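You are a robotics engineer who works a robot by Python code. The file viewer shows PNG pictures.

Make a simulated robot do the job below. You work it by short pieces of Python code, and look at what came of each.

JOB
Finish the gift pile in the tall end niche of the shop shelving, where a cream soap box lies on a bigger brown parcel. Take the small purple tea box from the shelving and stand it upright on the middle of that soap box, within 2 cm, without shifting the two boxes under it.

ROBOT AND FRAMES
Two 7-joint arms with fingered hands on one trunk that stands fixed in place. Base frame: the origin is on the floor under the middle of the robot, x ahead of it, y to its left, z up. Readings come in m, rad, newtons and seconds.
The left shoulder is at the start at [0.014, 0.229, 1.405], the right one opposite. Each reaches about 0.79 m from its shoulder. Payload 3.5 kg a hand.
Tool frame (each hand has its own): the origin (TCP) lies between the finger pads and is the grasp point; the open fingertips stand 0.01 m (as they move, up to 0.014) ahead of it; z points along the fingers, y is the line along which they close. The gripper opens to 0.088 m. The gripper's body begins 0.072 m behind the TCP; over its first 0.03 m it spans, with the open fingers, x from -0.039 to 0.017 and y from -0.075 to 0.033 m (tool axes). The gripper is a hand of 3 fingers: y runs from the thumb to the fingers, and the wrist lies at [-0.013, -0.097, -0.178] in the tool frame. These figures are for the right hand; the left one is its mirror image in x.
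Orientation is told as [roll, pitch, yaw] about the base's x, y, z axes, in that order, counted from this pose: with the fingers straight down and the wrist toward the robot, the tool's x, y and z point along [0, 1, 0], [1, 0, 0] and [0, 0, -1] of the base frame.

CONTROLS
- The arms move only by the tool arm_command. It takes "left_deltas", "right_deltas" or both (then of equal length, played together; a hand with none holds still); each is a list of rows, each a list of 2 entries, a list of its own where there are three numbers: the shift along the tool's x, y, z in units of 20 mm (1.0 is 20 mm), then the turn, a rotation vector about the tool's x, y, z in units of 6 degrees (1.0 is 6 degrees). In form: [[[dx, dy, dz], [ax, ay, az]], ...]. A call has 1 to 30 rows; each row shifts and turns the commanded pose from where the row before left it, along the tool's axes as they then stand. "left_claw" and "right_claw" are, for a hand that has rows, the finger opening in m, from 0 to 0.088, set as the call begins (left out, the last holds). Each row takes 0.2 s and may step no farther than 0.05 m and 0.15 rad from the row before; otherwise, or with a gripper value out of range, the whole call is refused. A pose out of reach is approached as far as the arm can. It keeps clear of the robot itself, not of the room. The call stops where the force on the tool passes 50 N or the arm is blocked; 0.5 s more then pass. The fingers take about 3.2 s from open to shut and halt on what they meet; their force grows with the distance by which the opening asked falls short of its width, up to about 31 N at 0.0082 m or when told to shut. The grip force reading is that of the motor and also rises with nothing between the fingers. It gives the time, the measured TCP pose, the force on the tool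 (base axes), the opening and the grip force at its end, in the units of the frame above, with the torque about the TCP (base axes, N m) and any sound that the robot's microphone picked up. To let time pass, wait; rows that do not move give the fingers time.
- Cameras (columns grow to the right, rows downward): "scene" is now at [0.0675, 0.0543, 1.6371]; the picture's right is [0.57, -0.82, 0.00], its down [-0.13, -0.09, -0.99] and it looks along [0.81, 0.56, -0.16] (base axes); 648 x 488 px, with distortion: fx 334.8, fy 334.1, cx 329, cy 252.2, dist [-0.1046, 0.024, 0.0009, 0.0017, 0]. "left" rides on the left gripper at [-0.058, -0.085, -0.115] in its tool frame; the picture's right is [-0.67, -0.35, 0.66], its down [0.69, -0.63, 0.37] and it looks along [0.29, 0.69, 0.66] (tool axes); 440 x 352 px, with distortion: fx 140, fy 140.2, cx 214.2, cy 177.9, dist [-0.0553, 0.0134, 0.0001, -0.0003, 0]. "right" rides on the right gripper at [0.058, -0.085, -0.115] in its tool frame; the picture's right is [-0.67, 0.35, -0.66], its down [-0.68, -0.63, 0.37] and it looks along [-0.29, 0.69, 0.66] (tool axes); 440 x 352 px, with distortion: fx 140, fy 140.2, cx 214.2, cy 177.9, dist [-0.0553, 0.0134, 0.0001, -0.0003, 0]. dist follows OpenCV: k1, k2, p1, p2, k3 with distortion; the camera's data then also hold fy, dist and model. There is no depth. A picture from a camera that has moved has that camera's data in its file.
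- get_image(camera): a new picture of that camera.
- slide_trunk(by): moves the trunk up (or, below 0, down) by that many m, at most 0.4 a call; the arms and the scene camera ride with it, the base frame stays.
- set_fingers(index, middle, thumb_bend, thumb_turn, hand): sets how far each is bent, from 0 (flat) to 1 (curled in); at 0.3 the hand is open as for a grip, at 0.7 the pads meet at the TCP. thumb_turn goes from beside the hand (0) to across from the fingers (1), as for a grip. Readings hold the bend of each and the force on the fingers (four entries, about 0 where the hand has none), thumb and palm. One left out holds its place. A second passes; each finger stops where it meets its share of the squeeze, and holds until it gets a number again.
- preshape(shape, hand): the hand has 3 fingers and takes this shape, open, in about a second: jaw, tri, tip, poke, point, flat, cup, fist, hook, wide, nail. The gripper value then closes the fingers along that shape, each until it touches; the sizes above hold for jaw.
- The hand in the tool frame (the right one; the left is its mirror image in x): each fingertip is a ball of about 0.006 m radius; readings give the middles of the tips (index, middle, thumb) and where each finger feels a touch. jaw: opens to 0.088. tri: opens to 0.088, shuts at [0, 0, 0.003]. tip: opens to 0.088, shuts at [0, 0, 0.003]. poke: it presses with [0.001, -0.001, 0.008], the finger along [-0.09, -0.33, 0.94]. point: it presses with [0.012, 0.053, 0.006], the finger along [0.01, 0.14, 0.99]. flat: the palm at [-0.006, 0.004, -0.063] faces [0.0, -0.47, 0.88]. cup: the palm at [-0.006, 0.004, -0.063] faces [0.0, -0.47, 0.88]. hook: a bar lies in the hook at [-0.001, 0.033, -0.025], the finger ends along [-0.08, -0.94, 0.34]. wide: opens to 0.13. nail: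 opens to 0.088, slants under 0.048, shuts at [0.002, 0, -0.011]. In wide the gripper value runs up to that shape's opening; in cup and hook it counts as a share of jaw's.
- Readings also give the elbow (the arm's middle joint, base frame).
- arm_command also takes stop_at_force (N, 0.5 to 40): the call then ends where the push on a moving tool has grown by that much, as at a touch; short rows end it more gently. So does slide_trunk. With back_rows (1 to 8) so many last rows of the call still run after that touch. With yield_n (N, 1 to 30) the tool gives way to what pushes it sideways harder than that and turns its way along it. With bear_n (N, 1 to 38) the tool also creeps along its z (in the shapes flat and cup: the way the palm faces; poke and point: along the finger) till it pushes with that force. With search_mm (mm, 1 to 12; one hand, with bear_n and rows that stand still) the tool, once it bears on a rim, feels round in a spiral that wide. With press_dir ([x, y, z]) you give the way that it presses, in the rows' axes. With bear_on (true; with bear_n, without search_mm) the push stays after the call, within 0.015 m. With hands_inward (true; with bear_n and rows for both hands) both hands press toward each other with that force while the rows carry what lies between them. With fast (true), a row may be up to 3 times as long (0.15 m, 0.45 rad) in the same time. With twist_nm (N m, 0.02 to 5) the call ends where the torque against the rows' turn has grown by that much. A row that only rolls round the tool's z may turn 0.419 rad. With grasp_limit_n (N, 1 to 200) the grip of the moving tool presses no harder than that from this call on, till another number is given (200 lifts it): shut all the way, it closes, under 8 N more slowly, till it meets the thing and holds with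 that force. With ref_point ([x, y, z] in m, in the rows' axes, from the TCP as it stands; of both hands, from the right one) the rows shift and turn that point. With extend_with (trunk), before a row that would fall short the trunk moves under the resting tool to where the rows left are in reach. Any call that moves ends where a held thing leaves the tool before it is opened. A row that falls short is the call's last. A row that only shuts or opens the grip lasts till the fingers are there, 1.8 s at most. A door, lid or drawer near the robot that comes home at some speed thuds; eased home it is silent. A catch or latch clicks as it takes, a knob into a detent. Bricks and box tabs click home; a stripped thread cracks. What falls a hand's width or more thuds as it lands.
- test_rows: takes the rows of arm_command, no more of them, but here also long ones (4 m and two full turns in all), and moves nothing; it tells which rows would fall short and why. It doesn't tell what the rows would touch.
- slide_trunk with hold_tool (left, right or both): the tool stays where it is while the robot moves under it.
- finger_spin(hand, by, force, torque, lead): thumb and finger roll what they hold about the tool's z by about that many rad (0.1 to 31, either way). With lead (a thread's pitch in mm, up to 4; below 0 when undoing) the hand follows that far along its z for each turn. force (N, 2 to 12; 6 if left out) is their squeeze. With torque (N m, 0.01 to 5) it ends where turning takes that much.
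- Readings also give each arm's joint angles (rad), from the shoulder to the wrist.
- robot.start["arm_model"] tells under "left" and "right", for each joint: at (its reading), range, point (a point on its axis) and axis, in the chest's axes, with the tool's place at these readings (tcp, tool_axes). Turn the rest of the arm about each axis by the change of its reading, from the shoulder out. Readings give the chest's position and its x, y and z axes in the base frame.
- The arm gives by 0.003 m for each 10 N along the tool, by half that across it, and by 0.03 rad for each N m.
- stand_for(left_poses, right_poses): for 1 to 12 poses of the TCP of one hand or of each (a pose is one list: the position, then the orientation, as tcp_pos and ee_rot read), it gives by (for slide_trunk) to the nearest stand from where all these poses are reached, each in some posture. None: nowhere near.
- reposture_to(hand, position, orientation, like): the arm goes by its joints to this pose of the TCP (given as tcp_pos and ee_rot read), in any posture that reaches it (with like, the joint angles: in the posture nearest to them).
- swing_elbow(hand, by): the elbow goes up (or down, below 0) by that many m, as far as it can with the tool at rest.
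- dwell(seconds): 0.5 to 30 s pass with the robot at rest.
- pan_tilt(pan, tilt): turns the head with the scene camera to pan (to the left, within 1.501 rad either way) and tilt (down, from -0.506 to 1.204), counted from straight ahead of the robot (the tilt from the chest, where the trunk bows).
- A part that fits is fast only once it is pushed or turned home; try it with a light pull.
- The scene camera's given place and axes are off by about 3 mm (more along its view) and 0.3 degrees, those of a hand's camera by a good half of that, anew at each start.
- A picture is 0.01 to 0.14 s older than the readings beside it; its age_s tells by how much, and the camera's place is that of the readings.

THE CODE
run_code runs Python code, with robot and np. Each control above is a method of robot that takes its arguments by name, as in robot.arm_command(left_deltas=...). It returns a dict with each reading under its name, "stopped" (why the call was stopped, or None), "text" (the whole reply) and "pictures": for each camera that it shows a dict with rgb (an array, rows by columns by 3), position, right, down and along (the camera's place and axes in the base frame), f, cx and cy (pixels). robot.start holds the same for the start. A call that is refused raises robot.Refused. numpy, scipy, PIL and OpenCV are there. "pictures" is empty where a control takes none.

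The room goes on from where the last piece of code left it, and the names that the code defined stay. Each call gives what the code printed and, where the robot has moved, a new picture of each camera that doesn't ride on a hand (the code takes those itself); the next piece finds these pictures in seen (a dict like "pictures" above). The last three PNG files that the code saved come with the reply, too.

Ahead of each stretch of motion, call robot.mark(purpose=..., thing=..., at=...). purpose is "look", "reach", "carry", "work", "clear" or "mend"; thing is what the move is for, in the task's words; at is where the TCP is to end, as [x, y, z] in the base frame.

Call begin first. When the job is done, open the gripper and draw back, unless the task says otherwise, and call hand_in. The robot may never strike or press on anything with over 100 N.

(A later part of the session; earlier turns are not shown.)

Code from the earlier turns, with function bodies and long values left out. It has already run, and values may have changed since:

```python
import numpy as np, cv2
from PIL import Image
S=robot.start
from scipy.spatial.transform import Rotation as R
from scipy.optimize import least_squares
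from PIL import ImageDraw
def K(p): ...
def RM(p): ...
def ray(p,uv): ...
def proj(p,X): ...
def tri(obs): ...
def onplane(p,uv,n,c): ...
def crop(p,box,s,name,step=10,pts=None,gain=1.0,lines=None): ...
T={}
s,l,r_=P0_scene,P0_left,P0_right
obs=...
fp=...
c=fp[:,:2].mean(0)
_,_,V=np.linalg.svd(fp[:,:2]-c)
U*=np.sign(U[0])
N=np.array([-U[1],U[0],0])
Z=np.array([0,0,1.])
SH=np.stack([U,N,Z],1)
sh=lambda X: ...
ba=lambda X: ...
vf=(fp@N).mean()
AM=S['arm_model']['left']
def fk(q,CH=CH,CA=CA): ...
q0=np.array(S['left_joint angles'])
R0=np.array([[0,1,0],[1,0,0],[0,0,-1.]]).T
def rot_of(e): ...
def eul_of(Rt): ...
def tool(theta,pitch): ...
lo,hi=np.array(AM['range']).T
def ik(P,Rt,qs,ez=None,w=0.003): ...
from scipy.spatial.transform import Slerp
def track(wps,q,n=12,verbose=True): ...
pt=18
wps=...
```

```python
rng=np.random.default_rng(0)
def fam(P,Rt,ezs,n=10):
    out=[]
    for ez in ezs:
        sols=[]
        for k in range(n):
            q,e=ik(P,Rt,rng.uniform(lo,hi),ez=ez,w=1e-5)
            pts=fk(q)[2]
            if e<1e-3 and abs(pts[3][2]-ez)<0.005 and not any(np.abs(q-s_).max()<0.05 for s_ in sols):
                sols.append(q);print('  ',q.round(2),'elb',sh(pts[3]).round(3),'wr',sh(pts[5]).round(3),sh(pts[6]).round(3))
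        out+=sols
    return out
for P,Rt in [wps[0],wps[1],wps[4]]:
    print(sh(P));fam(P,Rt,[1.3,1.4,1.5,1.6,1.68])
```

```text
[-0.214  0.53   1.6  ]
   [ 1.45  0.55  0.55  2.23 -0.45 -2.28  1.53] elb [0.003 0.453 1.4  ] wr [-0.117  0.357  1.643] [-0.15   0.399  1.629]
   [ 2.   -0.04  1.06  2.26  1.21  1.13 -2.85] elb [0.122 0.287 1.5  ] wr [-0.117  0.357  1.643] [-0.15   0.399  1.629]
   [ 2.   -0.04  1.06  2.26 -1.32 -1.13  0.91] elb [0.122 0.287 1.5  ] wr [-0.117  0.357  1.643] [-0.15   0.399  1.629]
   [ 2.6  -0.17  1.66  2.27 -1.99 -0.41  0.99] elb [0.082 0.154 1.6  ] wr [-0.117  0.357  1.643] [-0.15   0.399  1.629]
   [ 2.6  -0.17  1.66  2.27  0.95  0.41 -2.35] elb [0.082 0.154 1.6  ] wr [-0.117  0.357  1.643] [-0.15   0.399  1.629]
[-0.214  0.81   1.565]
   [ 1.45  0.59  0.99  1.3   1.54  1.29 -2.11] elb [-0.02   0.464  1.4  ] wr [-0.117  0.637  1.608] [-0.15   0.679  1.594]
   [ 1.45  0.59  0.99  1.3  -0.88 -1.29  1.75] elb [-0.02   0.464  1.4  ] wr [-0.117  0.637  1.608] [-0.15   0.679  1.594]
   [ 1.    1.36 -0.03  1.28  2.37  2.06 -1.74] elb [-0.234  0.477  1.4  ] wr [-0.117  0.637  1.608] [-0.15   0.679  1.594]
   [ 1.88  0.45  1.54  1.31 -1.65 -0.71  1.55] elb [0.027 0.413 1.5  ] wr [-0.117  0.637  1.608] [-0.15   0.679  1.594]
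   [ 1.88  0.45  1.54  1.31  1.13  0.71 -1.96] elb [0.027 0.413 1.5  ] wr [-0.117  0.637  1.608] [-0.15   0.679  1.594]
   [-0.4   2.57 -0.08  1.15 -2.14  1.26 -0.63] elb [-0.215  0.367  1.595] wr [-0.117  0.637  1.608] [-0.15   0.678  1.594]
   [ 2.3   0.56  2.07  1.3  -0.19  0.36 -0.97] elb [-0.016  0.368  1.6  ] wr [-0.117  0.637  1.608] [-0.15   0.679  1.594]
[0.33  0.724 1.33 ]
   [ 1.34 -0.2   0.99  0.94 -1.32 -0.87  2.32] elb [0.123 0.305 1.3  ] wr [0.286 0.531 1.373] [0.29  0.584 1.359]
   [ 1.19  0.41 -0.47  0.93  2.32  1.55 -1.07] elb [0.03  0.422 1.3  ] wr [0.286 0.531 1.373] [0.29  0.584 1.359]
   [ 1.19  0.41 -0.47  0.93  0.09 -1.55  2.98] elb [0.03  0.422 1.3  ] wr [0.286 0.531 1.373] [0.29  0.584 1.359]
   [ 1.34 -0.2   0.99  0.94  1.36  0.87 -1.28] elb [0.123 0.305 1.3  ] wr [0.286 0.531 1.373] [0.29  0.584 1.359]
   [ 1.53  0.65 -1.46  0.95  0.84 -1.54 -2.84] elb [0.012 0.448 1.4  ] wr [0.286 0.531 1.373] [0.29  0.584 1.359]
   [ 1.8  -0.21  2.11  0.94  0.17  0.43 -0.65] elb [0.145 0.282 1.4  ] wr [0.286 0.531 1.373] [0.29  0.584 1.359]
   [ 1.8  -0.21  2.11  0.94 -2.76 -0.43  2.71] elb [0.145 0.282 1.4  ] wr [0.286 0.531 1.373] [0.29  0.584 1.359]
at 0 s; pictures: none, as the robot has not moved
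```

```python
SHO=fk(q0)[2][1]
WR=np.array([0.013,-0.097,-0.178])
AX=[np.array(a)/np.linalg.norm(a) for a in AM['axis']];PT=np.array(AM['point']);AT=np.array(AM['at']);TCP0=np.array(AM['tcp']);TA=np.array(AM['tool_axes']).T
KX=[np.array([[0,-a[2],a[1]],[a[2],0,-a[0]],[-a[1],a[0],0]]) for a in AX];KX2=[k@k for k in KX];I3=np.eye(3)
def fk(q,CH=CH,CA=CA):
    Rm=I3;t=np.zeros(3);pts=[]
    for i in range(7):
        p=PT[i];pts.append(Rm@p+t);d=q[i]-AT[i]
        Ri=I3+np.sin(d)*KX[i]+(1-np.cos(d))*KX2[i]
        t=Rm@(p-Ri@p)+t;Rm=Rm@Ri
    return CH+CA@(Rm@TCP0+t),CA@Rm@TA,CH+np.array(pts)@CA.T
def swivel(pts):
    a=pts[5]-SHO;a/=np.linalg.norm(a);dn=-Z+a*a[2];dn/=np.linalg.norm(dn);lf=np.cross(a,dn)
    e=pts[3]-SHO;return np.arctan2(e@lf,e@dn)   # 0 down, +90 to the left, 180 up
def iks(P,Rt,qs,sw):
    def f(q):
        p,Rq,pts=fk(q);d=swivel(pts)-sw
        return np.concatenate([p-P,0.3*R.from_matrix(Rq@Rt.T).as_rotvec(),[0.1*np.arctan2(np.sin(d),np.cos(d))]])
    o=least_squares(f,np.clip(qs,lo+1e-3,hi-1e-3),bounds=(lo,hi),max_nfev=60);return o.x,np.linalg.norm(o.fun)
def fam2(P,Rt,sws,n=14):
    for sw in sws:
        sols=[]
        for k in range(n):
            q,e=iks(P,Rt,rng.uniform(lo,hi)*0.8,np.radians(sw))
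            if e<1e-3 and not any(np.abs(q-s_).max()<0.1 for s_ in sols):
                sols.append(q);print('  ',sw,q.round(2),'elb',sh(fk(q)[2][3]).round(3))
print(np.degrees(swivel(fk(q0)[2])),sh(fk(q0)[2][3]),sh(fk(q0)[2][5]))
for P,Rt in [(ba([-.214,.55,1.60]),tool(20,pt)),wps[1],wps[4]]:
    print(sh(P));fam2(P,Rt,[30,60,90,120,150,180,210,240])
```

```text
-162.70051361736864 [-0.1246  0.2108  1.7038] [-0.3378  0.3474  1.8397]
[-0.214  0.55   1.6  ]
   60 [ 2.04  2.24 -1.05  2.26  1.98 -2.55 -2.9 ] elb [-0.4    0.331  1.456]
   60 [-1.14  1.64  2.08  2.17  1.96 -2.61 -2.82] elb [-0.405  0.337  1.462]
   90 [ 1.27  2.57 -0.61  2.22 -2.49  1.84 -1.14] elb [-0.408  0.222  1.525]
   210 [ 2.95  0.05  1.83  2.27 -1.36 -0.4   0.04] elb [-0.013  0.124  1.67 ]
   240 [ 2.5   0.02  1.44  2.27 -1.15 -0.96  0.31] elb [0.067 0.213 1.615]
[-0.214  0.81   1.565]
   30 [ 1.01  1.25  0.12  1.28  2.22  2.03 -1.84] elb [-0.21   0.484  1.383]
   30 [ 1.01  1.25  0.12  1.28  0.43 -2.03  2.65] elb [-0.21   0.484  1.383]
   60 [ 1.1   1.57 -0.42  1.28  2.69  2.03 -1.5 ] elb [-0.267  0.459  1.439]
   60 [ 1.1   1.57 -0.42  1.28  0.91 -2.03  3.  ] elb [-0.267  0.459  1.439]
   120 [-0.43  2.38  0.26  1.14 -2.49  1.49 -0.79] elb [-0.25   0.385  1.567]
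   210 [ 2.47  0.68  2.31  1.3  -1.02  0.49 -0.45] elb [-0.06   0.356  1.632]
   210 [ 2.47  0.68  2.31  1.3   2.37 -0.49  2.94] elb [-0.06   0.356  1.632]
   240 [ 2.22  0.52  1.97  1.31  0.22  0.37 -1.28] elb [-0.001  0.375  1.582]
   240 [ 2.22  0.52  1.97  1.31 -2.73 -0.37  2.05] elb [-0.001  0.375  1.582]
[0.33  0.724 1.33 ]
   30 [ 1.15  0.31 -0.26  0.93 -0.11 -1.49  2.85] elb [0.042 0.407 1.285]
   30 [ 1.15  0.31 -0.26  0.93  2.17  1.49 -1.15] elb [0.042 0.407 1.285]
   60 [ 1.27  0.53 -0.8   0.94  2.56  1.6  -0.93] elb [0.017 0.44  1.33 ]
   120 [ 1.71  0.64 -1.89  0.95 -2.86  1.41 -0.38] elb [0.024 0.435 1.441]
   120 [ 1.71  0.64 -1.89  0.95  1.09 -1.41 -2.71] elb [0.024 0.435 1.441]
   150 [ 1.9   0.52 -2.39  0.94 -2.42  1.19 -0.13] elb [0.05  0.404 1.477]
   150 [ 1.9   0.52 -2.39  0.94  1.38 -1.19 -2.62] elb [0.05  0.404 1.477]
   240 [ 1.93 -0.09  2.52  0.94 -0.63  0.46 -0.18] elb [0.137 0.294 1.439]
at 0 s; pictures: none, as the robot has not moved
```

```python
pt=24
CAM=np.array([-0.058,-0.085,-0.115])
def rows_from(P,Rt,poses):
    rows=[]
    for Pn,Rn in poses:
        rows.append([(Rt.T@(Pn-P)/0.02).tolist(),(R.from_matrix(Rt.T@Rn).as_rotvec()/np.radians(6)).tolist()]);P,Rt=Pn,Rn
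    return rows
def maxstep(rows): return max(np.linalg.norm(r[0]) for r in rows)*.02,max(np.linalg.norm(r[1]) for r in rows)*np.radians(6)
P1=ba([-.225,.56,1.60]);R1=tool(3,pt)
q1,e=iks(P1,R1,np.array([2.7,0.02,1.6,2.27,0,0.4,-1.]),np.radians(222));print(q1,e,sh(fk(q1)[2][3]))
fam2(P1,R1,[200,210,220,230,240,255])
for v in [.62,.7,.81]:
    print(v);fam2(ba([-.214,v,1.57]),tool(0,pt),[200,220,240,260],n=8)
Pc=np.array(S['left_tcp_pos']);Rc=rot_of(S['left_ee_rot'])
poses=[]
for t in np.linspace(0,1,21)[1:]:
    q=q0+(q1-q0)*t;p,Rq,pts=fk(q);poses.append((p,Rq));print(sh(p).round(3),'cam',sh(p+Rq@CAM).round(3),'wr',sh(pts[5]).round(3),'el',sh(pts[3]).round(3))
rows=rows_from(Pc,Rc,poses);print(maxstep(rows))
o=robot.test_rows(left_deltas=rows);print(o)
```

```text
[ 2.8637  0.0314  1.9132  2.1357  0.1648  0.2889 -1.6906] 1.8768462960478334e-09 [0.011  0.1412 1.6593]
   230 [ 2.75 -0.    1.81  2.14 -2.37 -0.35  1.21] elb [0.036 0.159 1.644]
   230 [ 2.75 -0.    1.81  2.14  0.6   0.35 -2.12] elb [0.036 0.159 1.644]
   240 [ 2.61 -0.03  1.67  2.14 -2.   -0.49  0.95] elb [0.062 0.184 1.622]
   240 [ 2.61 -0.03  1.67  2.14  0.9   0.49 -2.44] elb [0.062 0.184 1.622]
   255 [ 2.38 -0.02  1.45  2.14 -1.66 -0.74  0.83] elb [0.09  0.228 1.586]
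   255 [ 2.38 -0.02  1.45  2.14  1.09  0.74 -2.69] elb [0.09  0.228 1.586]
0.62
   220 [ 2.78  0.18  2.07  2.03 -0.52  0.27 -0.86] elb [0.004 0.194 1.665]
   240 [ 2.52  0.07  1.82  2.03 -2.19 -0.35  1.25] elb [0.061 0.227 1.618]
   260 [ 2.24  0.04  1.55  2.04 -1.65 -0.67  1.  ] elb [0.096 0.273 1.56 ]
0.7
   200 [ 2.82  0.52  2.31  1.73 -1.25  0.55 -0.41] elb [-0.072  0.254  1.686]
   200 [ 2.82  0.52  2.3   1.73  2.19 -0.55  3.  ] elb [-0.072  0.254  1.686]
   220 [ 2.62  0.37  2.1   1.74  2.82 -0.33  2.42] elb [-0.009  0.267  1.657]
   240 [ 2.4   0.26  1.87  1.75 -2.36 -0.38  1.52] elb [0.04  0.293 1.612]
   260 [ 2.16  0.22  1.62  1.75  1.06  0.64 -2.26] elb [0.07  0.328 1.556]
0.81
   200 [ 2.54  0.77  2.42  1.19 -1.04  0.68 -0.71] elb [-0.089  0.356  1.64 ]
   220 [ 2.4   0.65  2.19  1.2  -0.45  0.55 -1.01] elb [-0.046  0.364  1.62 ]
   240 [ 2.23  0.56  1.95  1.21  0.22  0.55 -1.45] elb [-0.012  0.379  1.587]
   260 [ 2.05  0.51  1.7   1.21  0.73  0.69 -1.81] elb [0.009 0.398 1.546]
   260 [ 2.05  0.51  1.7   1.21 -2.05 -0.69  1.69] elb [0.009 0.398 1.546]
[-0.268  0.407  1.649] cam [-0.287  0.304  1.763] wr [-0.33   0.351  1.834] el [-0.118  0.208  1.704]
[-0.276  0.409  1.638] cam [-0.295  0.306  1.751] wr [-0.321  0.355  1.828] el [-0.11   0.204  1.703]
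[-0.284  0.414  1.628] cam [-0.304  0.309  1.741] wr [-0.312  0.359  1.822] el [-0.103  0.201  1.702]
[-0.292  0.42   1.621] cam [-0.312  0.316  1.733] wr [-0.302  0.363  1.815] el [-0.096  0.197  1.702]
[-0.298  0.427  1.615] cam [-0.32   0.324  1.727] wr [-0.293  0.366  1.808] el [-0.089  0.194  1.7  ]
[-0.304  0.436  1.61 ] cam [-0.326  0.334  1.724] wr [-0.282  0.37   1.801] el [-0.082  0.191  1.699]
[-0.308  0.446  1.607] cam [-0.33   0.346  1.723] wr [-0.272  0.373  1.793] el [-0.075  0.187  1.698]
[-0.31   0.457  1.605] cam [-0.332  0.36   1.723] wr [-0.262  0.377  1.785] el [-0.068  0.184  1.696]
[-0.311  0.468  1.604] cam [-0.331  0.374  1.725] wr [-0.251  0.38   1.777] el [-0.061  0.18   1.694]
[-0.309  0.48   1.604] cam [-0.326  0.388  1.727] wr [-0.24   0.382  1.768] el [-0.054  0.177  1.692]
[-0.307  0.491  1.604] cam [-0.318  0.403  1.73 ] wr [-0.229  0.385  1.759] el [-0.048  0.173  1.69 ]
[-0.302  0.502  1.605] cam [-0.307  0.417  1.733] wr [-0.218  0.387  1.749] el [-0.041  0.17   1.687]
[-0.296  0.512  1.605] cam [-0.293  0.43   1.735] wr [-0.207  0.389  1.74 ] el [-0.034  0.166  1.684]
[-0.288  0.522  1.606] cam [-0.277  0.441  1.737] wr [-0.197  0.39   1.729] el [-0.027  0.163  1.681]
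[-0.279  0.531  1.606] cam [-0.257  0.451  1.736] wr [-0.186  0.391  1.719] el [-0.021  0.159  1.678]
[-0.27   0.539  1.606] cam [-0.236  0.46   1.734] wr [-0.176  0.391  1.708] el [-0.014  0.156  1.675]
[-0.259  0.546  1.605] cam [-0.214  0.466  1.729] wr [-0.165  0.391  1.696] el [-0.008  0.152  1.671]
[-0.248  0.552  1.604] cam [-0.191  0.471  1.722] wr [-0.156  0.39   1.685] el [-0.001  0.148  1.667]
[-0.237  0.556  1.602] cam [-0.167  0.473  1.712] wr [-0.146  0.389  1.673] el [0.005 0.145 1.663]
[-0.225  0.56   1.6  ] cam [-0.144  0.474  1.7  ] wr [-0.137  0.387  1.661] el [0.011 0.141 1.659]
(np.float64(0.014073781226490514), np.float64(0.20071961668494714))
{'stopped': None, 'text': "left hand would fall short: row 15, 16, 17, 18, 19, 20 (row 15: the arm would meet the robot's body; short by 0.014 m and 0.227 rad; another posture of the arm reaches the last pose; with extend_with the robot looks for a place from which the rows are in reach)\nleft fingertips at the last pose, as now bent (base frame): [[0.2, 0.593, 1.606], [0.196, 0.591, 1.592], [0.265, 0.519, 1.601]]", 'left hand would fall short': "row 15, 16, 17, 18, 19, 20 (row 15: the arm would meet the robot's body; short by 0.014 m and 0.227 rad; another posture of the arm reaches the last pose; with extend_with the robot looks for a place from which the rows are in reach)", 'left fingertips at the last pose, as now bent (base frame)': [[0.2, 0.593, 1.606], [0.196, 0.591, 1.592], [0.265, 0.519, 1.601]], 'pictures': {}}
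at 0 s; pictures: scene
```

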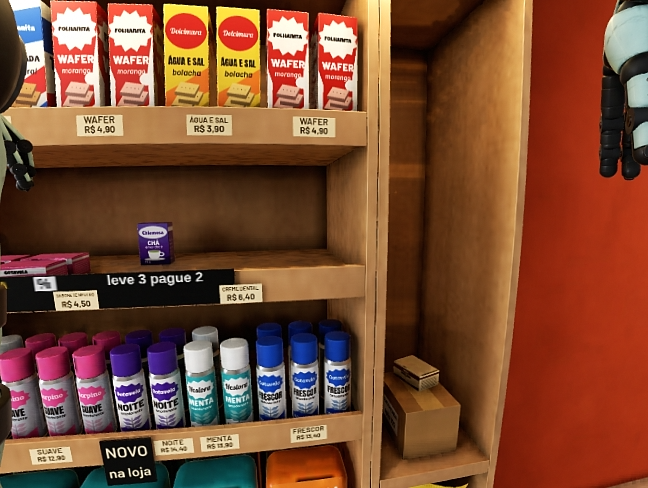

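```python
def test(poses,P=None,Rt=None):
    o=robot.test_rows(left_deltas=rows_from(Pc if P is None else P,Rc if Rt is None else Rt,poses));return o['text'].split('\n')[0]
def W(u,v,z,th,p=None): return (ba([u,v,z]),tool(th,pt if p is None else p))
track(poses[1::2],q0,n=3)
for name,w in {
 'A':[W(-.29,.55,1.615,30),W(-.24,.68,1.59,12),W(-.214,.75,1.57,0),W(-.214,.81,1.565,0),W(-.2,.68,1.58,0),W(-.17,.6,1.61,5),W(-.1,.51,1.61,15),W(.1,.48,1.5,35),W(.29,.52,1.38,42),W(.33,.724,1.33,42)],
 'B':[W(-.32,.55,1.615,15),W(-.25,.68,1.59,5),W(-.214,.75,1.57,0),W(-.214,.81,1.565,0),W(-.214,.68,1.58,0),W(-.214,.6,1.61,0),W(-.2,.51,1.61,0),W(-.05,.48,1.45,10),W(.29,.52,1.38,42),W(.33,.724,1.33,42)],
 }.items():
    print(name);track(w,q0);print(test(w))
```

```text
[ 2.95  0.49  1.37  1.37 -0.27  2.5   0.22] 0.0 elb [-0.11   0.205  1.703] wr [-0.321  0.355  1.828]
[ 2.94  0.44  1.44  1.45 -0.22  2.25  0.02] 0.0 elb [-0.096  0.198  1.702] wr [-0.302  0.363  1.815]
[ 2.94  0.38  1.51  1.54 -0.18  1.99 -0.18] 0.0 elb [-0.085  0.188  1.7  ] wr [-0.282  0.37   1.801]
[ 2.96  0.33  1.6   1.62 -0.15  1.74 -0.36] 0.0 elb [-0.076  0.176  1.698] wr [-0.262  0.377  1.785]
[ 2.97  0.29  1.67  1.71 -0.13  1.49 -0.55] 0.0 elb [-0.066  0.166  1.695] wr [-0.24   0.382  1.768]
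[ 2.97  0.24  1.74  1.79 -0.11  1.24 -0.75] 0.0 elb [-0.055  0.158  1.692] wr [-0.218  0.387  1.749]
[ 2.97  0.2   1.81  1.88 -0.09  1.   -0.94] 0.0 elb [-0.045  0.15   1.687] wr [-0.197  0.39   1.729]
[ 2.97  0.16  1.87  1.96 -0.1   0.76 -1.11] 0.0 elb [-0.034  0.142  1.683] wr [-0.176  0.391  1.708]
[ 2.97  0.12  1.94  2.05 -0.15  0.52 -1.23] 0.0 elb [-0.025  0.134  1.678] wr [-0.156  0.39   1.685]
[ 2.94  0.06  1.99  2.13 -0.24  0.29 -1.32] 0.0 elb [-0.009  0.13   1.669] wr [-0.137  0.387  1.661]
A
[1.77 0.87 0.84 2.01 0.96 2.86 2.05] 0.0 elb [-0.082  0.459  1.507] wr [-0.29   0.356  1.676]
[1.11 1.06 0.59 1.82 1.39 2.86 3.  ] 0.0286 elb [-0.165  0.49   1.375] wr [-0.182  0.476  1.661]
[1.17 0.97 0.49 1.72 1.13 2.86 3.  ] 0.0979 elb [-0.133  0.491  1.374] wr [-0.133  0.51   1.661]
[1.19 0.99 0.48 1.62 1.18 2.86 3.  ] 0.1469 elb [-0.137  0.491  1.381] wr [-0.138  0.531  1.666]
[1.18 0.91 0.46 1.83 1.03 2.86 3.  ] 0.138 elb [-0.115  0.489  1.368] wr [-0.112  0.481  1.655]
[1.34 0.75 0.42 1.95 0.9  2.79 2.91] 0.0375 elb [-0.057  0.478  1.39 ] wr [-0.088  0.425  1.671]
[1.58 0.35 0.39 2.16 0.64 2.64 2.7 ] 0.0 elb [0.061 0.409 1.42 ] wr [-0.05   0.323  1.671]
[ 1.2  -0.06  0.08  2.24  0.58  2.86  2.96] 0.0 elb [0.105 0.325 1.277] wr [0.083 0.287 1.561]
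[ 1.11 -0.16  0.07  2.03  0.8   2.86  3.  ] 0.1445 elb [0.105 0.296 1.247] wr [0.154 0.313 1.529]
[1.15 0.11 0.29 1.75 1.18 2.86 3.  ] 0.2614 elb [0.069 0.374 1.273] wr [0.139 0.452 1.541]
left hand would fall short: row 2, 3, 4, 5, 6, 9, 10 (row 2: joint 6, 7 at its end (1 is at the shoulder); short by 0.03 m and 0.07 rad; another posture of the arm reaches the last pose; with extend_with the robot looks for a place from which the rows are in reach)
B
[1.52 1.01 0.77 2.02 1.04 2.86 2.32] 0.0 elb [-0.126  0.482  1.457] wr [-0.27   0.363  1.676]
[1.12 1.05 0.56 1.81 1.26 2.86 3.  ] 0.0359 elb [-0.162  0.491  1.376] wr [-0.171  0.479  1.663]
[1.17 0.97 0.49 1.72 1.13 2.86 3.  ] 0.0979 elb [-0.133  0.491  1.374] wr [-0.133  0.51   1.661]
[1.19 0.99 0.48 1.62 1.18 2.86 3.  ] 0.1469 elb [-0.137  0.491  1.381] wr [-0.138  0.531  1.666]
[1.16 0.94 0.48 1.83 1.07 2.86 3.  ] 0.138 elb [-0.126  0.49   1.368] wr [-0.125  0.481  1.655]
[1.29 0.86 0.46 1.94 0.93 2.8  2.92] 0.037 elb [-0.092  0.486  1.39 ] wr [-0.117  0.432  1.671]
[1.51 0.62 0.43 2.16 0.69 2.61 2.7 ] 0.0 elb [-0.01   0.457  1.424] wr [-0.103  0.342  1.671]
[1.02 0.09 0.11 2.51 0.41 2.7  2.93] 0.0 elb [0.057 0.361 1.233] wr [0.016 0.298 1.511]
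[ 1.11 -0.16  0.07  2.03  0.8   2.86  3.  ] 0.1445 elb [0.105 0.296 1.247] wr [0.154 0.313 1.529]
[1.15 0.11 0.29 1.75 1.18 2.86 3.  ] 0.2614 elb [0.069 0.374 1.273] wr [0.139 0.452 1.541]
left hand would fall short: row 2, 3, 4, 5, 6, 9, 10 (row 2: joint 6, 7 at its end (1 is at the shoulder); short by 0.046 m and 0.052 rad; another posture of the arm reaches the last pose; with extend_with the robot looks for a place from which the rows are in reach)
at 0 s; pictures: scene
```

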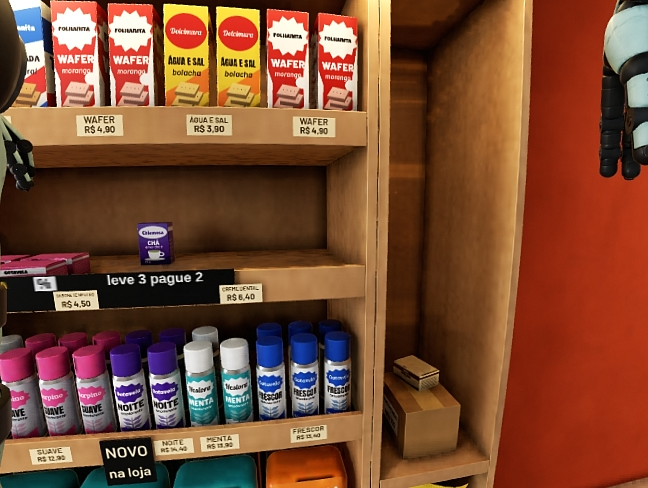

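```python
HS=np.array([[.002,.05,0,.014],[.002,.048,-.02,.017],[.002,.038,-.04,.02],[.002,.015,-.065,.025],[0,-.05,0,.008],[0,-.047,-.025,.012],[0,-.035,-.055,.018],[.008,-.02,-.09,.033],[.013,-.045,-.11,.038],[.013,-.064,-.134,.042],[.013,-.097,-.178,.048],[-.061,-.093,-.123,.028]])
BOX={'floor':([-1,.576,1.484],[.163,.94,1.51]),'lip':([-1,.572,1.484],[.163,.59,1.54]),'ceil':([-1,.572,1.715],[.163,.94,2.1]),'below':([-1,.572,.5],[.163,.94,1.484]),
'wall':([.162,.574,.3],[.2,.94,2.1]),'wallR':([.431,.574,.3],[.456,.94,2.1]),'back':([-1,.92,.3],[.456,1,2.1]),'pink':([-.55,.59,1.51],[-.27,.74,1.548]),'parcel':([.26,.61,1.12],[.378,.79,1.238]),'soap':([.29,.672,1.238],[.372,.779,1.273])}
BL=np.array([b[0] for b in BOX.values()]);BH=np.array([b[1] for b in BOX.values()]);BN=list(BOX)
HEAD=np.array([-.005,-.01,1.64])
def spheres(q):
    p,Rq,pts=fk(q)
    C=[p+HS[:,:3]@Rq.T,pts[5]+np.outer(np.linspace(.1,1,10),pts[3]-pts[5]),pts[3]+np.outer(np.linspace(.2,.8,4),pts[1]-pts[3])]
    return sh(np.concatenate(C)),np.concatenate([HS[:,3],np.linspace(.042,.055,10),[.055]*4])
def clear(q):
    C,r=spheres(q);d=np.maximum(BL[None]-C[:,None],C[:,None]-BH[None])
    D=np.linalg.norm(np.maximum(d,0),axis=2)+np.minimum(d.max(2),0)-r[:,None]
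    i,j=np.unravel_index(D.argmin(),D.shape)
    return round(float(D.min()),3),int(i),BN[j],round(float(np.linalg.norm(C[12:]-HEAD,axis=1).min()),3)
def jac(q):
    p,Rq,_=fk(q);J=np.zeros((6,7))
    for i in range(7):
        d=np.zeros(7);d[i]=1e-6;p2,R2,_=fk(q+d);M=R2@Rq.T;J[:3,i]=(p2-p)/1e-6;J[3:,i]=np.array([M[2,1],M[0,2],M[1,0]])/1e-6
    return p,Rq,J
def trk(poses,q,show=1,n=3):
    P,Rt,_=fk(q);Q=[]
    for k,(Pn,Rn) in enumerate(poses):
        sl=Slerp([0,1],R.from_matrix([Rt,Rn]))
        for t in np.linspace(0,1,n+1)[1:]: q,e=ik(P+(Pn-P)*t,sl(t).as_matrix(),q)
        P,Rt=Pn,Rn;Q.append(q);pts=fk(q)[2]
        if show and (k%show==show-1 or k==len(poses)-1):print(k,sh(P).round(3),q.round(2),round(e,3),'el',sh(pts[3]).round(2),clear(q))
    return Q
from scipy.interpolate import CubicSpline,PchipInterpolator
qA,e=iks(*W(-.30,.57,1.603,0),np.array([2.7,0.2,1.7,2.1,0,0.5,-1.]),np.radians(225));print(qA,e)
pa=[fk(q0+(qA-q0)*t)[:2] for t in np.linspace(0,1,11)[1:]]
pb=[W(-.26,.65,1.582,0),W(-.225,.72,1.57,0),W(-.214,.76,1.565,0),W(-.214,.81,1.562,0)]
Q=trk(pa+pb,q0);qG=Q[-1]
print(test(pa+pb))
for name,w in {
 'A':[W(-.2,.72,1.575,0),W(-.17,.62,1.585,5),W(-.15,.58,1.61,5),W(-.1,.52,1.61,10),W(0,.5,1.55,20),W(.1,.5,1.48,30),W(.29,.54,1.38,42),W(.33,.724,1.33,42)],
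 'B':[W(-.214,.72,1.575,0),W(-.214,.62,1.585,0),W(-.214,.58,1.61,0),W(-.2,.52,1.61,0),W(-.15,.5,1.5,0),W(0,.5,1.42,10),W(.29,.54,1.38,42),W(.33,.724,1.33,42)],
 'C':[W(-.18,.74,1.575,10),W(-.08,.65,1.585,35),W(-.02,.61,1.61,45),W(.05,.52,1.61,55),W(.12,.5,1.55,55),W(.2,.5,1.46,50),W(.29,.56,1.38,45),W(.33,.724,1.33,42)],
 }.items():
    print(name);trk(w,qG,n=8);print(test(pa+pb+w))
```

```text
[ 2.6687  0.1831  1.6315  2.071   1.0253  0.3853 -2.6163] 3.361277740158873e-10
0 [-0.274  0.423  1.642] [ 2.95  0.5   1.37  1.36 -0.17  2.48  0.18] 0.0 el [-0.11  0.21  1.7 ] (0.125, 2, 'ceil', 0.239)
1 [-0.286  0.447  1.63 ] [ 2.96  0.46  1.44  1.44 -0.05  2.2  -0.08] 0.0 el [-0.1  0.2  1.7] (0.123, 0, 'lip', 0.23)
2 [-0.293  0.476  1.624] [ 2.97  0.42  1.51  1.52  0.05  1.93 -0.34] 0.0 el [-0.1   0.19  1.7 ] (0.099, 0, 'lip', 0.222)
3 [-0.296  0.505  1.623] [ 2.97  0.39  1.57  1.6   0.14  1.68 -0.62] 0.0 el [-0.09  0.18  1.7 ] (0.07, 4, 'ceil', 0.215)
4 [-0.294  0.53   1.624] [ 2.97  0.36  1.62  1.68  0.23  1.42 -0.9 ] 0.0 el [-0.08  0.18  1.7 ] (0.045, 4, 'ceil', 0.208)
5 [-0.291  0.551  1.625] [ 2.97  0.33  1.67  1.76  0.32  1.16 -1.17] 0.0 el [-0.07  0.17  1.7 ] (0.033, 0, 'lip', 0.202)
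6 [-0.288  0.566  1.625] [ 2.97  0.3   1.73  1.83  0.38  0.9  -1.41] 0.0 el [-0.07  0.17  1.7 ] (0.028, 0, 'lip', 0.197)
7 [-0.288  0.574  1.621] [ 2.97  0.28  1.78  1.91  0.4   0.63 -1.62] 0.0 el [-0.06  0.17  1.69] (0.028, 0, 'pink', 0.192)
8 [-0.291  0.576  1.613] [ 2.95  0.26  1.82  1.99  0.34  0.39 -1.75] 0.0 el [-0.05  0.16  1.69] (0.034, 0, 'pink', 0.188)
9 [-0.3    0.57   1.603] [ 2.88  0.22  1.8   2.07  0.25  0.2  -1.84] 0.0 el [-0.03  0.17  1.68] (0.043, 0, 'pink', 0.19)
10 [-0.26   0.65   1.582] [ 2.64  0.29  1.9   1.9   0.34  0.22 -1.71] 0.0 el [-0.    0.25  1.66] (0.001, 11, 'ceil', 0.246)
11 [-0.225  0.72   1.57 ] [ 2.43  0.35  1.93  1.66  0.38  0.34 -1.62] 0.0 el [0.02 0.31 1.62] (0.006, 0, 'pink', 0.289)
12 [-0.214  0.76   1.565] [ 2.32  0.41  1.92  1.49  0.38  0.43 -1.58] 0.0 el [0.02 0.34 1.6 ] (0.008, 1, 'pink', 0.31)
13 [-0.214  0.81   1.562] [ 2.19  0.53  1.91  1.23  0.36  0.55 -1.53] 0.0 el [-0.    0.38  1.58] (0.019, 11, 'ceil', 0.33)
every row is in reach
A
0 [-0.2    0.72   1.575] [ 2.4   0.3   1.92  1.64  0.37  0.42 -1.6 ] 0.0 el [0.03 0.3  1.61] (0.006, 11, 'ceil', 0.288)
1 [-0.17   0.62   1.585] [ 2.67  0.05  1.98  2.    0.35  0.33 -1.69] 0.0 el [0.04 0.19 1.64] (0.025, 11, 'ceil', 0.204)
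2 [-0.15  0.58  1.61] [ 2.73 -0.08  1.94  2.02  0.28  0.48 -1.73] 0.0 el [0.06 0.15 1.63] (0.054, 0, 'lip', 0.171)
3 [-0.1   0.52  1.61] [ 2.87 -0.31  2.02  2.14  0.26  0.6  -1.78] 0.0 el [0.06 0.08 1.6 ] (0.067, 0, 'lip', 0.118)
4 [-0.    0.5   1.55] [ 2.97 -0.4   2.37  2.2   0.3   0.51 -1.58] 0.018 el [0.06 0.04 1.58] (0.026, 0, 'lip', 0.107)
5 [0.1  0.5  1.48] [ 2.92 -0.4   2.57  2.15  0.61  0.4  -1.69] 0.043 el [0.07 0.05 1.57] (0.002, 0, 'lip', 0.124)
6 [0.29 0.54 1.38] [ 2.41 -0.4   2.57  1.49  0.27  0.49 -1.08] 0.058 el [0.14 0.15 1.5 ] (0.029, 2, 'wall', 0.243)
7 [0.33  0.724 1.33 ] [ 1.9  -0.11  2.37  0.89 -0.11  0.51 -0.67] 0.0 el [0.14 0.29 1.43] (0.041, 0, 'soap', 0.334)
left hand would fall short: row 16 (row 16: the arm would meet the robot's body; short by 0.082 m and 0.07 rad; another posture of the arm reaches the last pose; with extend_with the robot looks for a place from which the rows are in reach)
B
0 [-0.214  0.72   1.575] [ 2.42  0.33  1.92  1.65  0.37  0.38 -1.61] 0.0 el [0.03 0.3  1.62] (0.006, 11, 'ceil', 0.288)
1 [-0.214  0.62   1.585] [ 2.63  0.11  1.9   1.99  0.34  0.32 -1.69] 0.0 el [0.04 0.21 1.64] (0.018, 11, 'ceil', 0.219)
2 [-0.214  0.58   1.61 ] [ 2.72  0.02  1.86  2.03  0.27  0.4  -1.75] 0.0 el [0.04 0.17 1.64] (0.047, 0, 'pink', 0.187)
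3 [-0.2   0.52  1.61] [ 2.81 -0.16  1.83  2.18  0.22  0.48 -1.79] 0.0 el [0.05 0.11 1.62] (0.072, 0, 'lip', 0.137)
4 [-0.15  0.5   1.5 ] [ 2.75 -0.4   2.09  2.5   0.41  0.3  -1.58] 0.0 el [0.09 0.08 1.56] (0.059, 0, 'lip', 0.156)
5 [-0.    0.5   1.42] [ 2.8  -0.4   2.57  2.34  0.09  0.33 -0.96] 0.046 el [0.09 0.08 1.56] (0.016, 0, 'below', 0.153)
6 [0.29 0.54 1.38] [ 2.41 -0.4   2.57  1.49  0.27  0.49 -1.08] 0.058 el [0.14 0.15 1.5 ] (0.029, 2, 'wall', 0.243)
7 [0.33  0.724 1.33 ] [ 1.9  -0.11  2.37  0.89 -0.11  0.51 -0.67] 0.0 el [0.14 0.29 1.43] (0.041, 0, 'soap', 0.334)
left hand would fall short: row 16, 17, 18, 19, 20, 21, 22 (row 16: the arm would meet the robot's body; short by 0.055 m and 0.0 rad; another posture of the arm reaches the last pose; with extend_with the robot looks for a place from which the rows are in reach)
C
0 [-0.18   0.74   1.575] [ 2.52  0.39  2.05  1.62  0.37  0.27 -1.69] 0.0 el [-0.    0.29  1.64] (0.006, 11, 'ceil', 0.28)
1 [-0.08   0.65   1.585] [ 2.97  0.31  2.3   1.95  1.18  0.14 -2.79] 0.001 el [-0.05  0.18  1.69] (0.024, 11, 'ceil', 0.198)
2 [-0.02  0.61  1.61] [ 2.97  0.13  2.25  1.97  1.23  0.44 -2.93] 0.0 el [-0.02  0.14  1.68] (0.051, 7, 'ceil', 0.155)
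3 [0.05 0.52 1.61] [ 2.97 -0.23  2.16  2.11  1.25  0.82 -3.  ] 0.003 el [0.04 0.07 1.62] (0.056, 0, 'lip', 0.094)
4 [0.12 0.5  1.55] [ 2.97 -0.4   2.39  2.19  1.46  0.67 -2.89] 0.004 el [0.06 0.04 1.58] (0.015, 0, 'lip', 0.108)
5 [0.2  0.5  1.46] [ 2.8  -0.4   2.57  2.04  1.49  0.47 -2.59] 0.05 el [0.09 0.08 1.56] (-0.017, 0, 'below', 0.153)
6 [0.29 0.56 1.38] [ 2.41 -0.4   2.57  1.56  0.46  0.33 -1.21] 0.041 el [0.14 0.15 1.5 ] (0.019, 3, 'wall', 0.244)
7 [0.33  0.724 1.33 ] [ 1.87 -0.14  2.27  0.89  0.05  0.51 -0.77] 0.0 el [0.14 0.29 1.42] (0.041, 0, 'soap', 0.335)
left hand would fall short: row 17, 18, 19, 20, 21, 22 (row 17: the arm would meet the robot's body; short by 0.03 m and 0.07 rad; another posture of the arm reaches the last pose; with extend_with the robot looks for a place from which the rows are in reach)
at 0 s; pictures: scene
```

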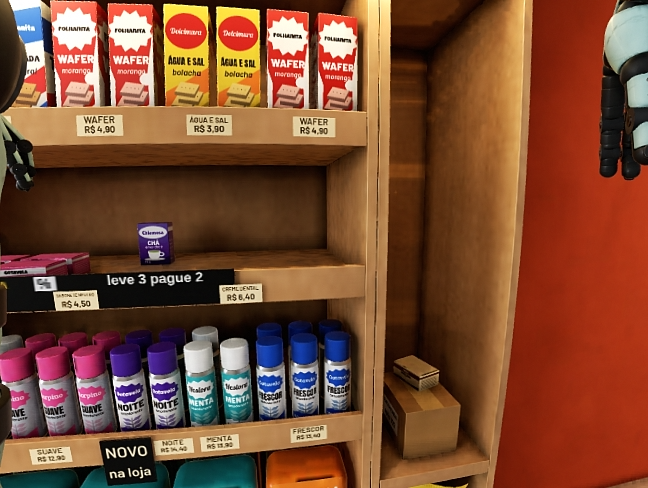

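```python
robot.mark(purpose='look',thing='purple tea box',at=list(map(float,S['left_tcp_pos'])))
o=robot.pan_tilt(pan=1.2,tilt=0.03);print(o['text'])
P1_scene=robot.get_image(camera='scene')['pictures']['scene'];print({k:v for k,v in P1_scene.items() if k!='rgb'})
def overlay(p,q,name,sc=2):
    C,r=spheres(q);C=C@SH.T
    im=Image.fromarray((255*(p['rgb']/255.)**0.7).astype(np.uint8));im=im.resize((im.width*sc,im.height*sc),Image.BICUBIC);d=ImageDraw.Draw(im)
    for c,rr in zip(C,r):
        v=c-p['position'];dist=np.linalg.norm(v);v/=dist
        if v@p['along']<0.5 or dist<rr*1.5: continue
        a=np.cross(v,Z);a/=np.linalg.norm(a);b=np.cross(v,a)
        pts=proj(p,[c+rr*(a*np.cos(t)+b*np.sin(t)) for t in np.linspace(0,6.283,30)]);d.line([tuple((x+.5)*sc) for x in pts],fill='lime')
    im.save(name)
overlay(P1_scene,q0,'a.png')
```

```text
t: 1.4
left_tcp_pos: [0.0996, 0.4752, 1.6604]
left_ee_rot: [-0.003, 0.0, 0.0]
left_wrist_force: [-0.2, -1.0, 0.1]
left_torque: [0.01, -0.02, 0.0]
left_opening: 0.0876
left_gripper_force: 0.0
left_shape: jaw
left_bend: [0.3, 0.3, 0.3, 0.97]
left_finger forces: [0.1, 0.0, 0.0, 0.0, 0.1, 0.0]
left_fingertips: [[-0.0051, 0.0493, 0.0016], [0.0091, 0.0503, 0.003], [0.0001, -0.0503, 0.0013]]
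left_joint angles: [2.96, 0.536, 1.321, 1.285, -0.312, 2.74, 0.445]
left_elbow: [0.0573, 0.2365, 1.7058]
right_tcp_pos: [0.3418, 0.0078, 1.664]
right_ee_rot: [0.001, 0.001, 0.003]
right_wrist_force: [-0.5, -1.1, 0.1]
right_torque: [0.0, -0.02, 0.0]
right_opening: 0.0877
right_gripper_force: 0.1
right_shape: jaw
right_bend: [0.3, 0.3, 0.3, 0.97]
right_finger forces: [0.0, 0.0, 0.0, 0.0, 0.0, 0.0]
right_fingertips: [[0.0047, 0.0495, 0.0018], [-0.0093, 0.0503, 0.0031], [0.0008, -0.0501, 0.0011]]
right_joint angles: [2.702, 0.639, -1.559, 1.011, -1.881, 2.217, -2.964]
right_elbow: [0.1413, -0.2203, 1.6754]
trunk travel left (down, up): [-0.44, 0.014]
chest position: [-0.0295, 0.0008, 1.366]
chest axes: [[1.0, 0.0, -0.0013], [0.0, 1.0, -0.0009], [0.0013, 0.0009, 1.0]]
head pan, tilt: [1.203, 0.031]
{'position': array([0.0238, 0.0862, 1.6485]), 'right': array([ 0.9328, -0.3603, -0.0009]), 'down': array([-0.0126, -0.0303, -0.9995]), 'along': array([ 0.3601,  0.9323, -0.0328]), 'f': 334.8, 'cx': 329.0, 'cy': 252.2, 'fy': 334.1, 'dist': array([-0.1046,  0.024 ,  0.0009,  0.0017,  0.    ]), 'model': 'radial', 'age_s': 0.023}
at 1 s; pictures: scene, a.png
```

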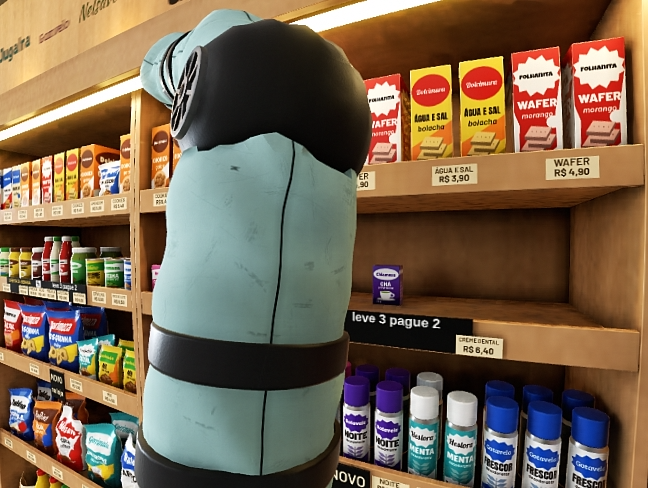

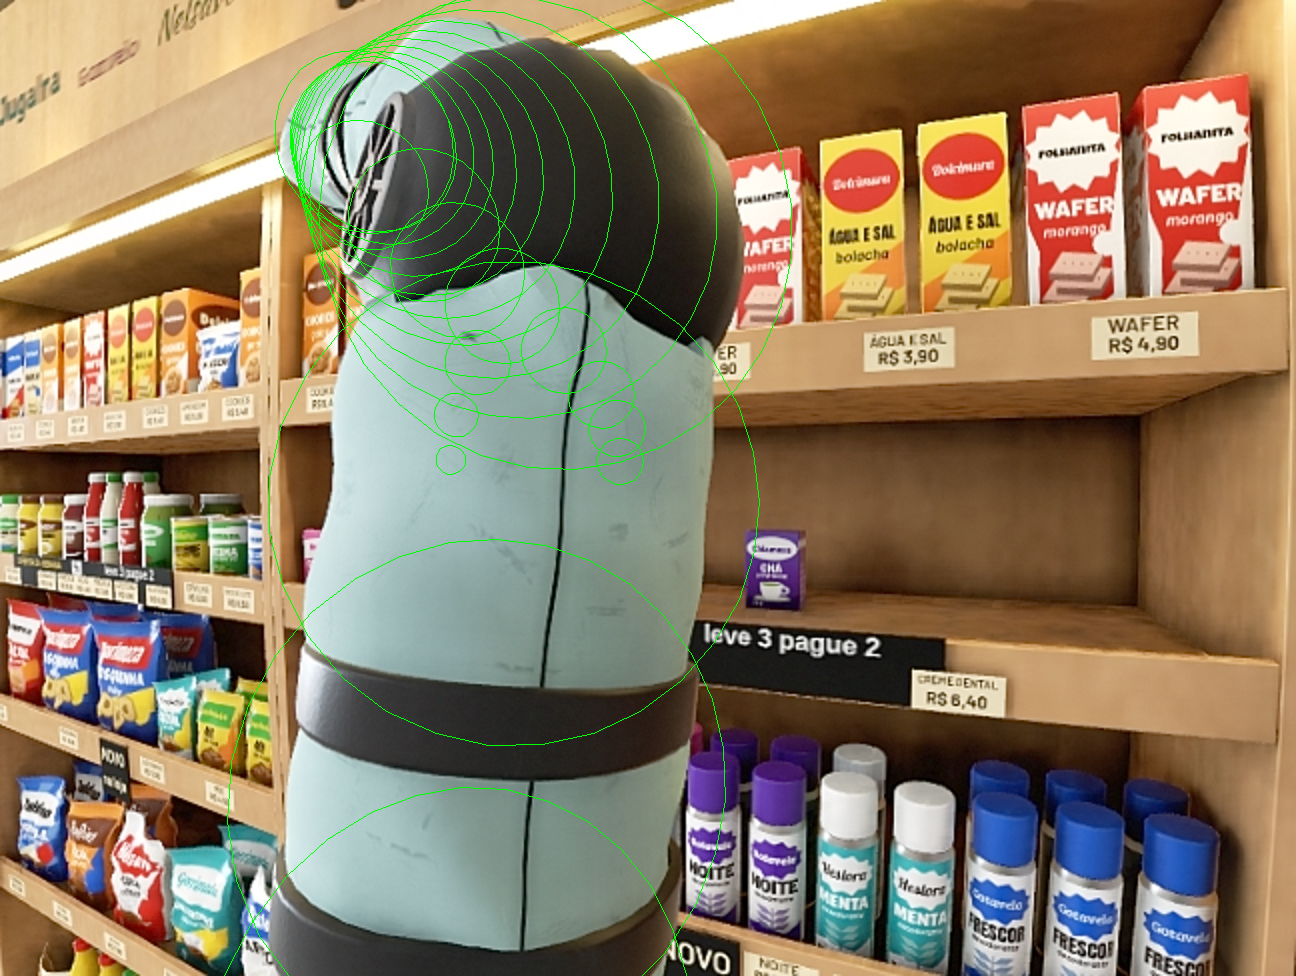

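```python
crop(P1_scene,(350,245,430,325),12,'a.png',gain=1.3)
crop(P0_scene,(0,225,130,295),8,'b.png',gain=1.3)
crop(P0_left,(125,205,215,330),8,'c.png',gain=1.3)
```

```text
at 1 s; pictures: a.png, b.png, c.png
```

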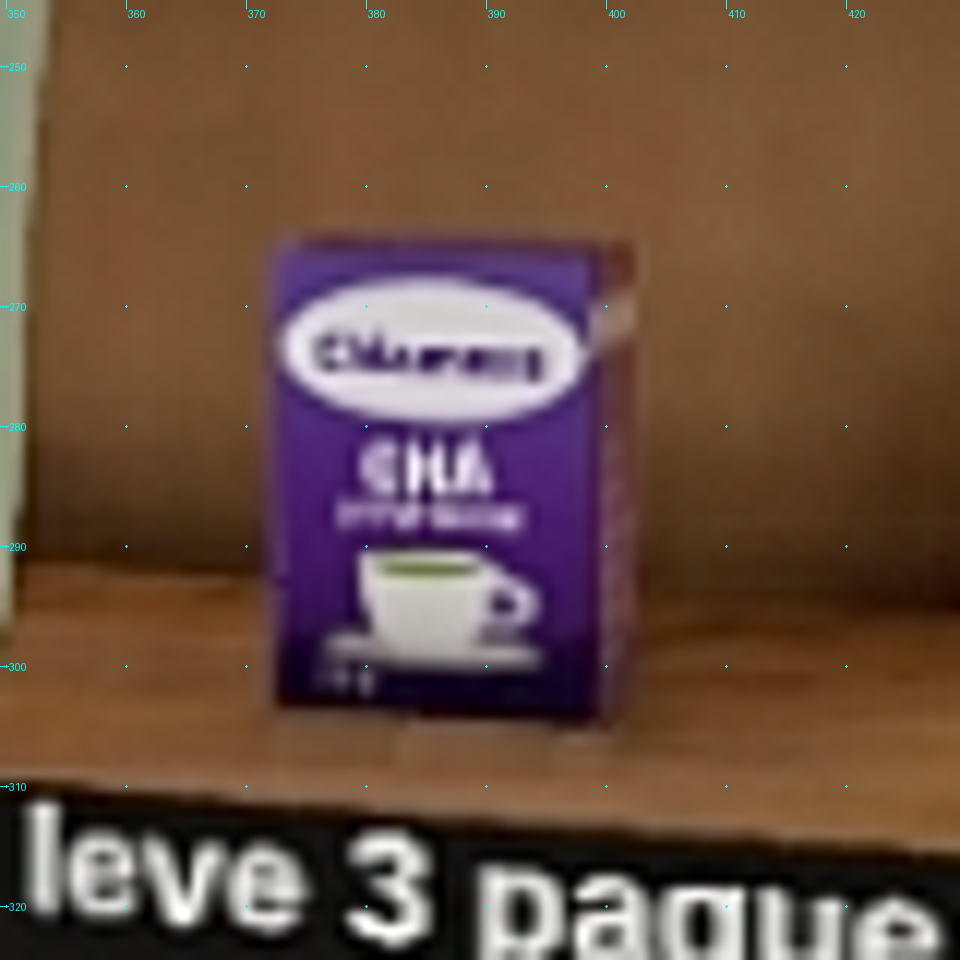

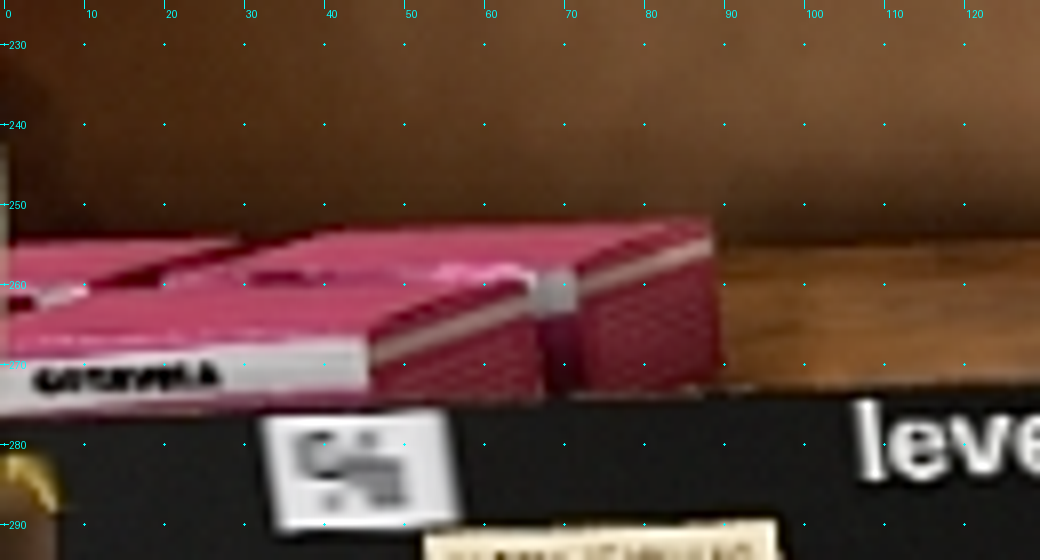

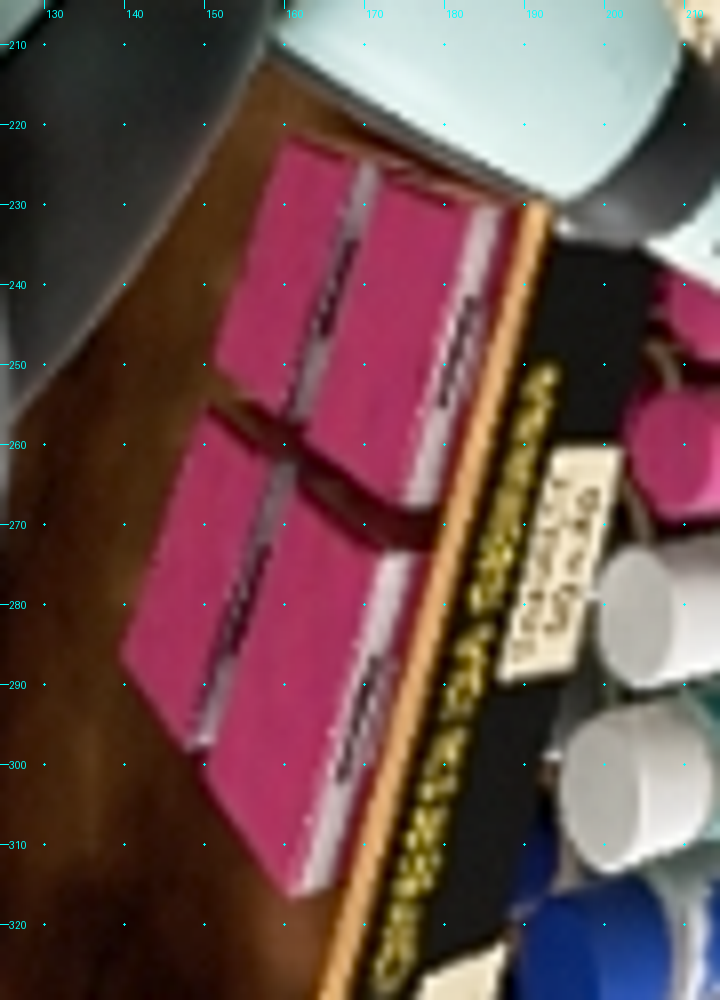

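```python
s1=P1_scene
for k,o_ in {'BL':[(s,(140.5,264.3)),(s1,(372.5,303.3))],'BR':[(s,(170.3,263.3)),(s1,(399.4,305))],'TR':[(s,(166.7,222.8)),(s1,(398.7,265.7))],'TL':[(s,(137.2,223.4)),(s1,(372.3,265.2))],'oval':[(s,(152.5,231.7)),(s1,(385.5,273.5))],
 'pinkB':[(s,(88.2,251.7)),(l,(159.5,221.8))],'pinkF':[(s,(45,266)),(l,(183.5,230.3))]}.items():
    X,e=tri(o_);print(k,sh(X),e)
print(sh(onplane(s1,(372.5,303.3),Z,1.51)),sh(onplane(s1,(399.4,305),Z,1.51)))
print('floor back',sh(onplane(s1,(360,291.7),N,.93)))
X,e=tri([(s,(327,249)),(s1,(569.5,303.5))]);print(sh(X),e)
pt=20
qA,e=iks(*W(-.25,.58,1.595,0),np.array([2.7,0.2,1.7,2.1,0,0.5,-1.]),np.radians(225));print(qA,e)
pa=[fk(q0+(qA-q0)*t)[:2] for t in np.linspace(0,1,11)[1:]]
pb=[W(-.23,.65,1.577,0),W(-.216,.72,1.572,0),W(-.214,.76,1.568,0),W(-.214,.81,1.564,0)]
Q=trk(pa+pb,q0);qG=Q[-1]
print(test(pa+pb))
```

```text
BL [-0.2536  0.82    1.5053] [array([ 0., -0.]), array([-0.,  0.])]
BR [-0.1908  0.817   1.506 ] [array([ 0. , -0.1]), array([-0. ,  0.1])]
TR [-0.1968  0.8337  1.5918] [array([ 0.1, -0.5]), array([-0.1,  0.5])]
TL [-0.2603  0.8397  1.5912] [array([ 0. , -0.3]), array([-0.1,  0.3])]
oval [-0.2255  0.8268  1.5739] [array([ 0.1, -0.4]), array([-0.1,  0.4])]
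pinkB [-0.3184  0.7404  1.5468] [array([ 0.1, -0.1]), array([0.2, 0.3])]
pinkF [-0.3175  0.6084  1.5458] [array([ 0.2, -0.2]), array([0.4, 0.5])]
[-0.2467  0.7956  1.51  ] [-0.1869  0.7977  1.51  ]
floor back [-0.3196  0.93    1.513 ]
[0.1704 0.9388 1.5094] [array([ 0.1, -0.5]), array([-0.1,  0.4])]
[ 2.7427  0.0912  1.841   2.1325  0.6388  0.177  -2.0094] 8.548002154223362e-09
0 [-0.275  0.417  1.639] [ 2.94  0.49  1.37  1.37 -0.22  2.48  0.2 ] 0.0 el [-0.11  0.21  1.7 ] (0.129, 2, 'ceil', 0.239)
1 [-0.288  0.437  1.622] [ 2.93  0.45  1.44  1.45 -0.12  2.21 -0.03] 0.0 el [-0.1  0.2  1.7] (0.126, 0, 'lip', 0.23)
2 [-0.297  0.462  1.613] [ 2.93  0.4   1.51  1.54 -0.05  1.94 -0.24] 0.0 el [-0.09  0.19  1.7 ] (0.105, 0, 'lip', 0.221)
3 [-0.301  0.489  1.608] [ 2.94  0.36  1.6   1.62  0.01  1.66 -0.45] 0.0 el [-0.08  0.18  1.7 ] (0.082, 0, 'lip', 0.211)
4 [-0.298  0.516  1.607] [ 2.96  0.32  1.69  1.71  0.05  1.38 -0.64] 0.0 el [-0.07  0.17  1.7 ] (0.058, 0, 'lip', 0.201)
5 [-0.291  0.539  1.606] [ 2.97  0.29  1.76  1.79  0.09  1.11 -0.84] 0.0 el [-0.06  0.17  1.69] (0.036, 0, 'lip', 0.194)
6 [-0.281  0.558  1.606] [ 2.97  0.26  1.83  1.88  0.1   0.85 -1.01] 0.0 el [-0.06  0.16  1.69] (0.019, 0, 'lip', 0.187)
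7 [-0.269  0.571  1.604] [ 2.97  0.23  1.9   1.96  0.05  0.59 -1.13] 0.0 el [-0.05  0.16  1.69] (0.017, 0, 'lip', 0.18)
8 [-0.258  0.578  1.6  ] [ 2.93  0.19  1.93  2.04 -0.03  0.36 -1.22] 0.0 el [-0.03  0.16  1.68] (0.022, 0, 'pink', 0.176)
9 [-0.25   0.58   1.595] [ 2.83  0.12  1.92  2.13 -0.11  0.14 -1.28] 0.0 el [0.   0.17 1.67] (0.032, 0, 'pink', 0.179)
10 [-0.23   0.65   1.577] [ 2.64  0.23  1.98  1.96 -0.03  0.14 -1.2 ] 0.0 el [0.02 0.23 1.65] (0.013, 0, 'pink', 0.236)
11 [-0.216  0.72   1.572] [ 2.48  0.35  2.01  1.7  -0.01  0.24 -1.17] 0.0 el [0.01 0.29 1.63] (0.008, 0, 'pink', 0.281)
12 [-0.214  0.76   1.568] [ 2.39  0.43  2.02  1.53 -0.01  0.3  -1.16] 0.0 el [0.01 0.33 1.62] (0.009, 1, 'pink', 0.303)
13 [-0.214  0.81   1.564] [ 2.28  0.55  2.04  1.28 -0.02  0.41 -1.16] 0.0 el [-0.01  0.37  1.6 ] (0.024, 11, 'ceil', 0.325)
left hand would fall short: row 10, 11 (row 10: the arm would meet the robot's body; short by 0.012 m and 0.419 rad; another posture of the arm reaches the last pose; with extend_with the robot looks for a place from which the rows are in reach)
at 1 s; pictures: scene
```

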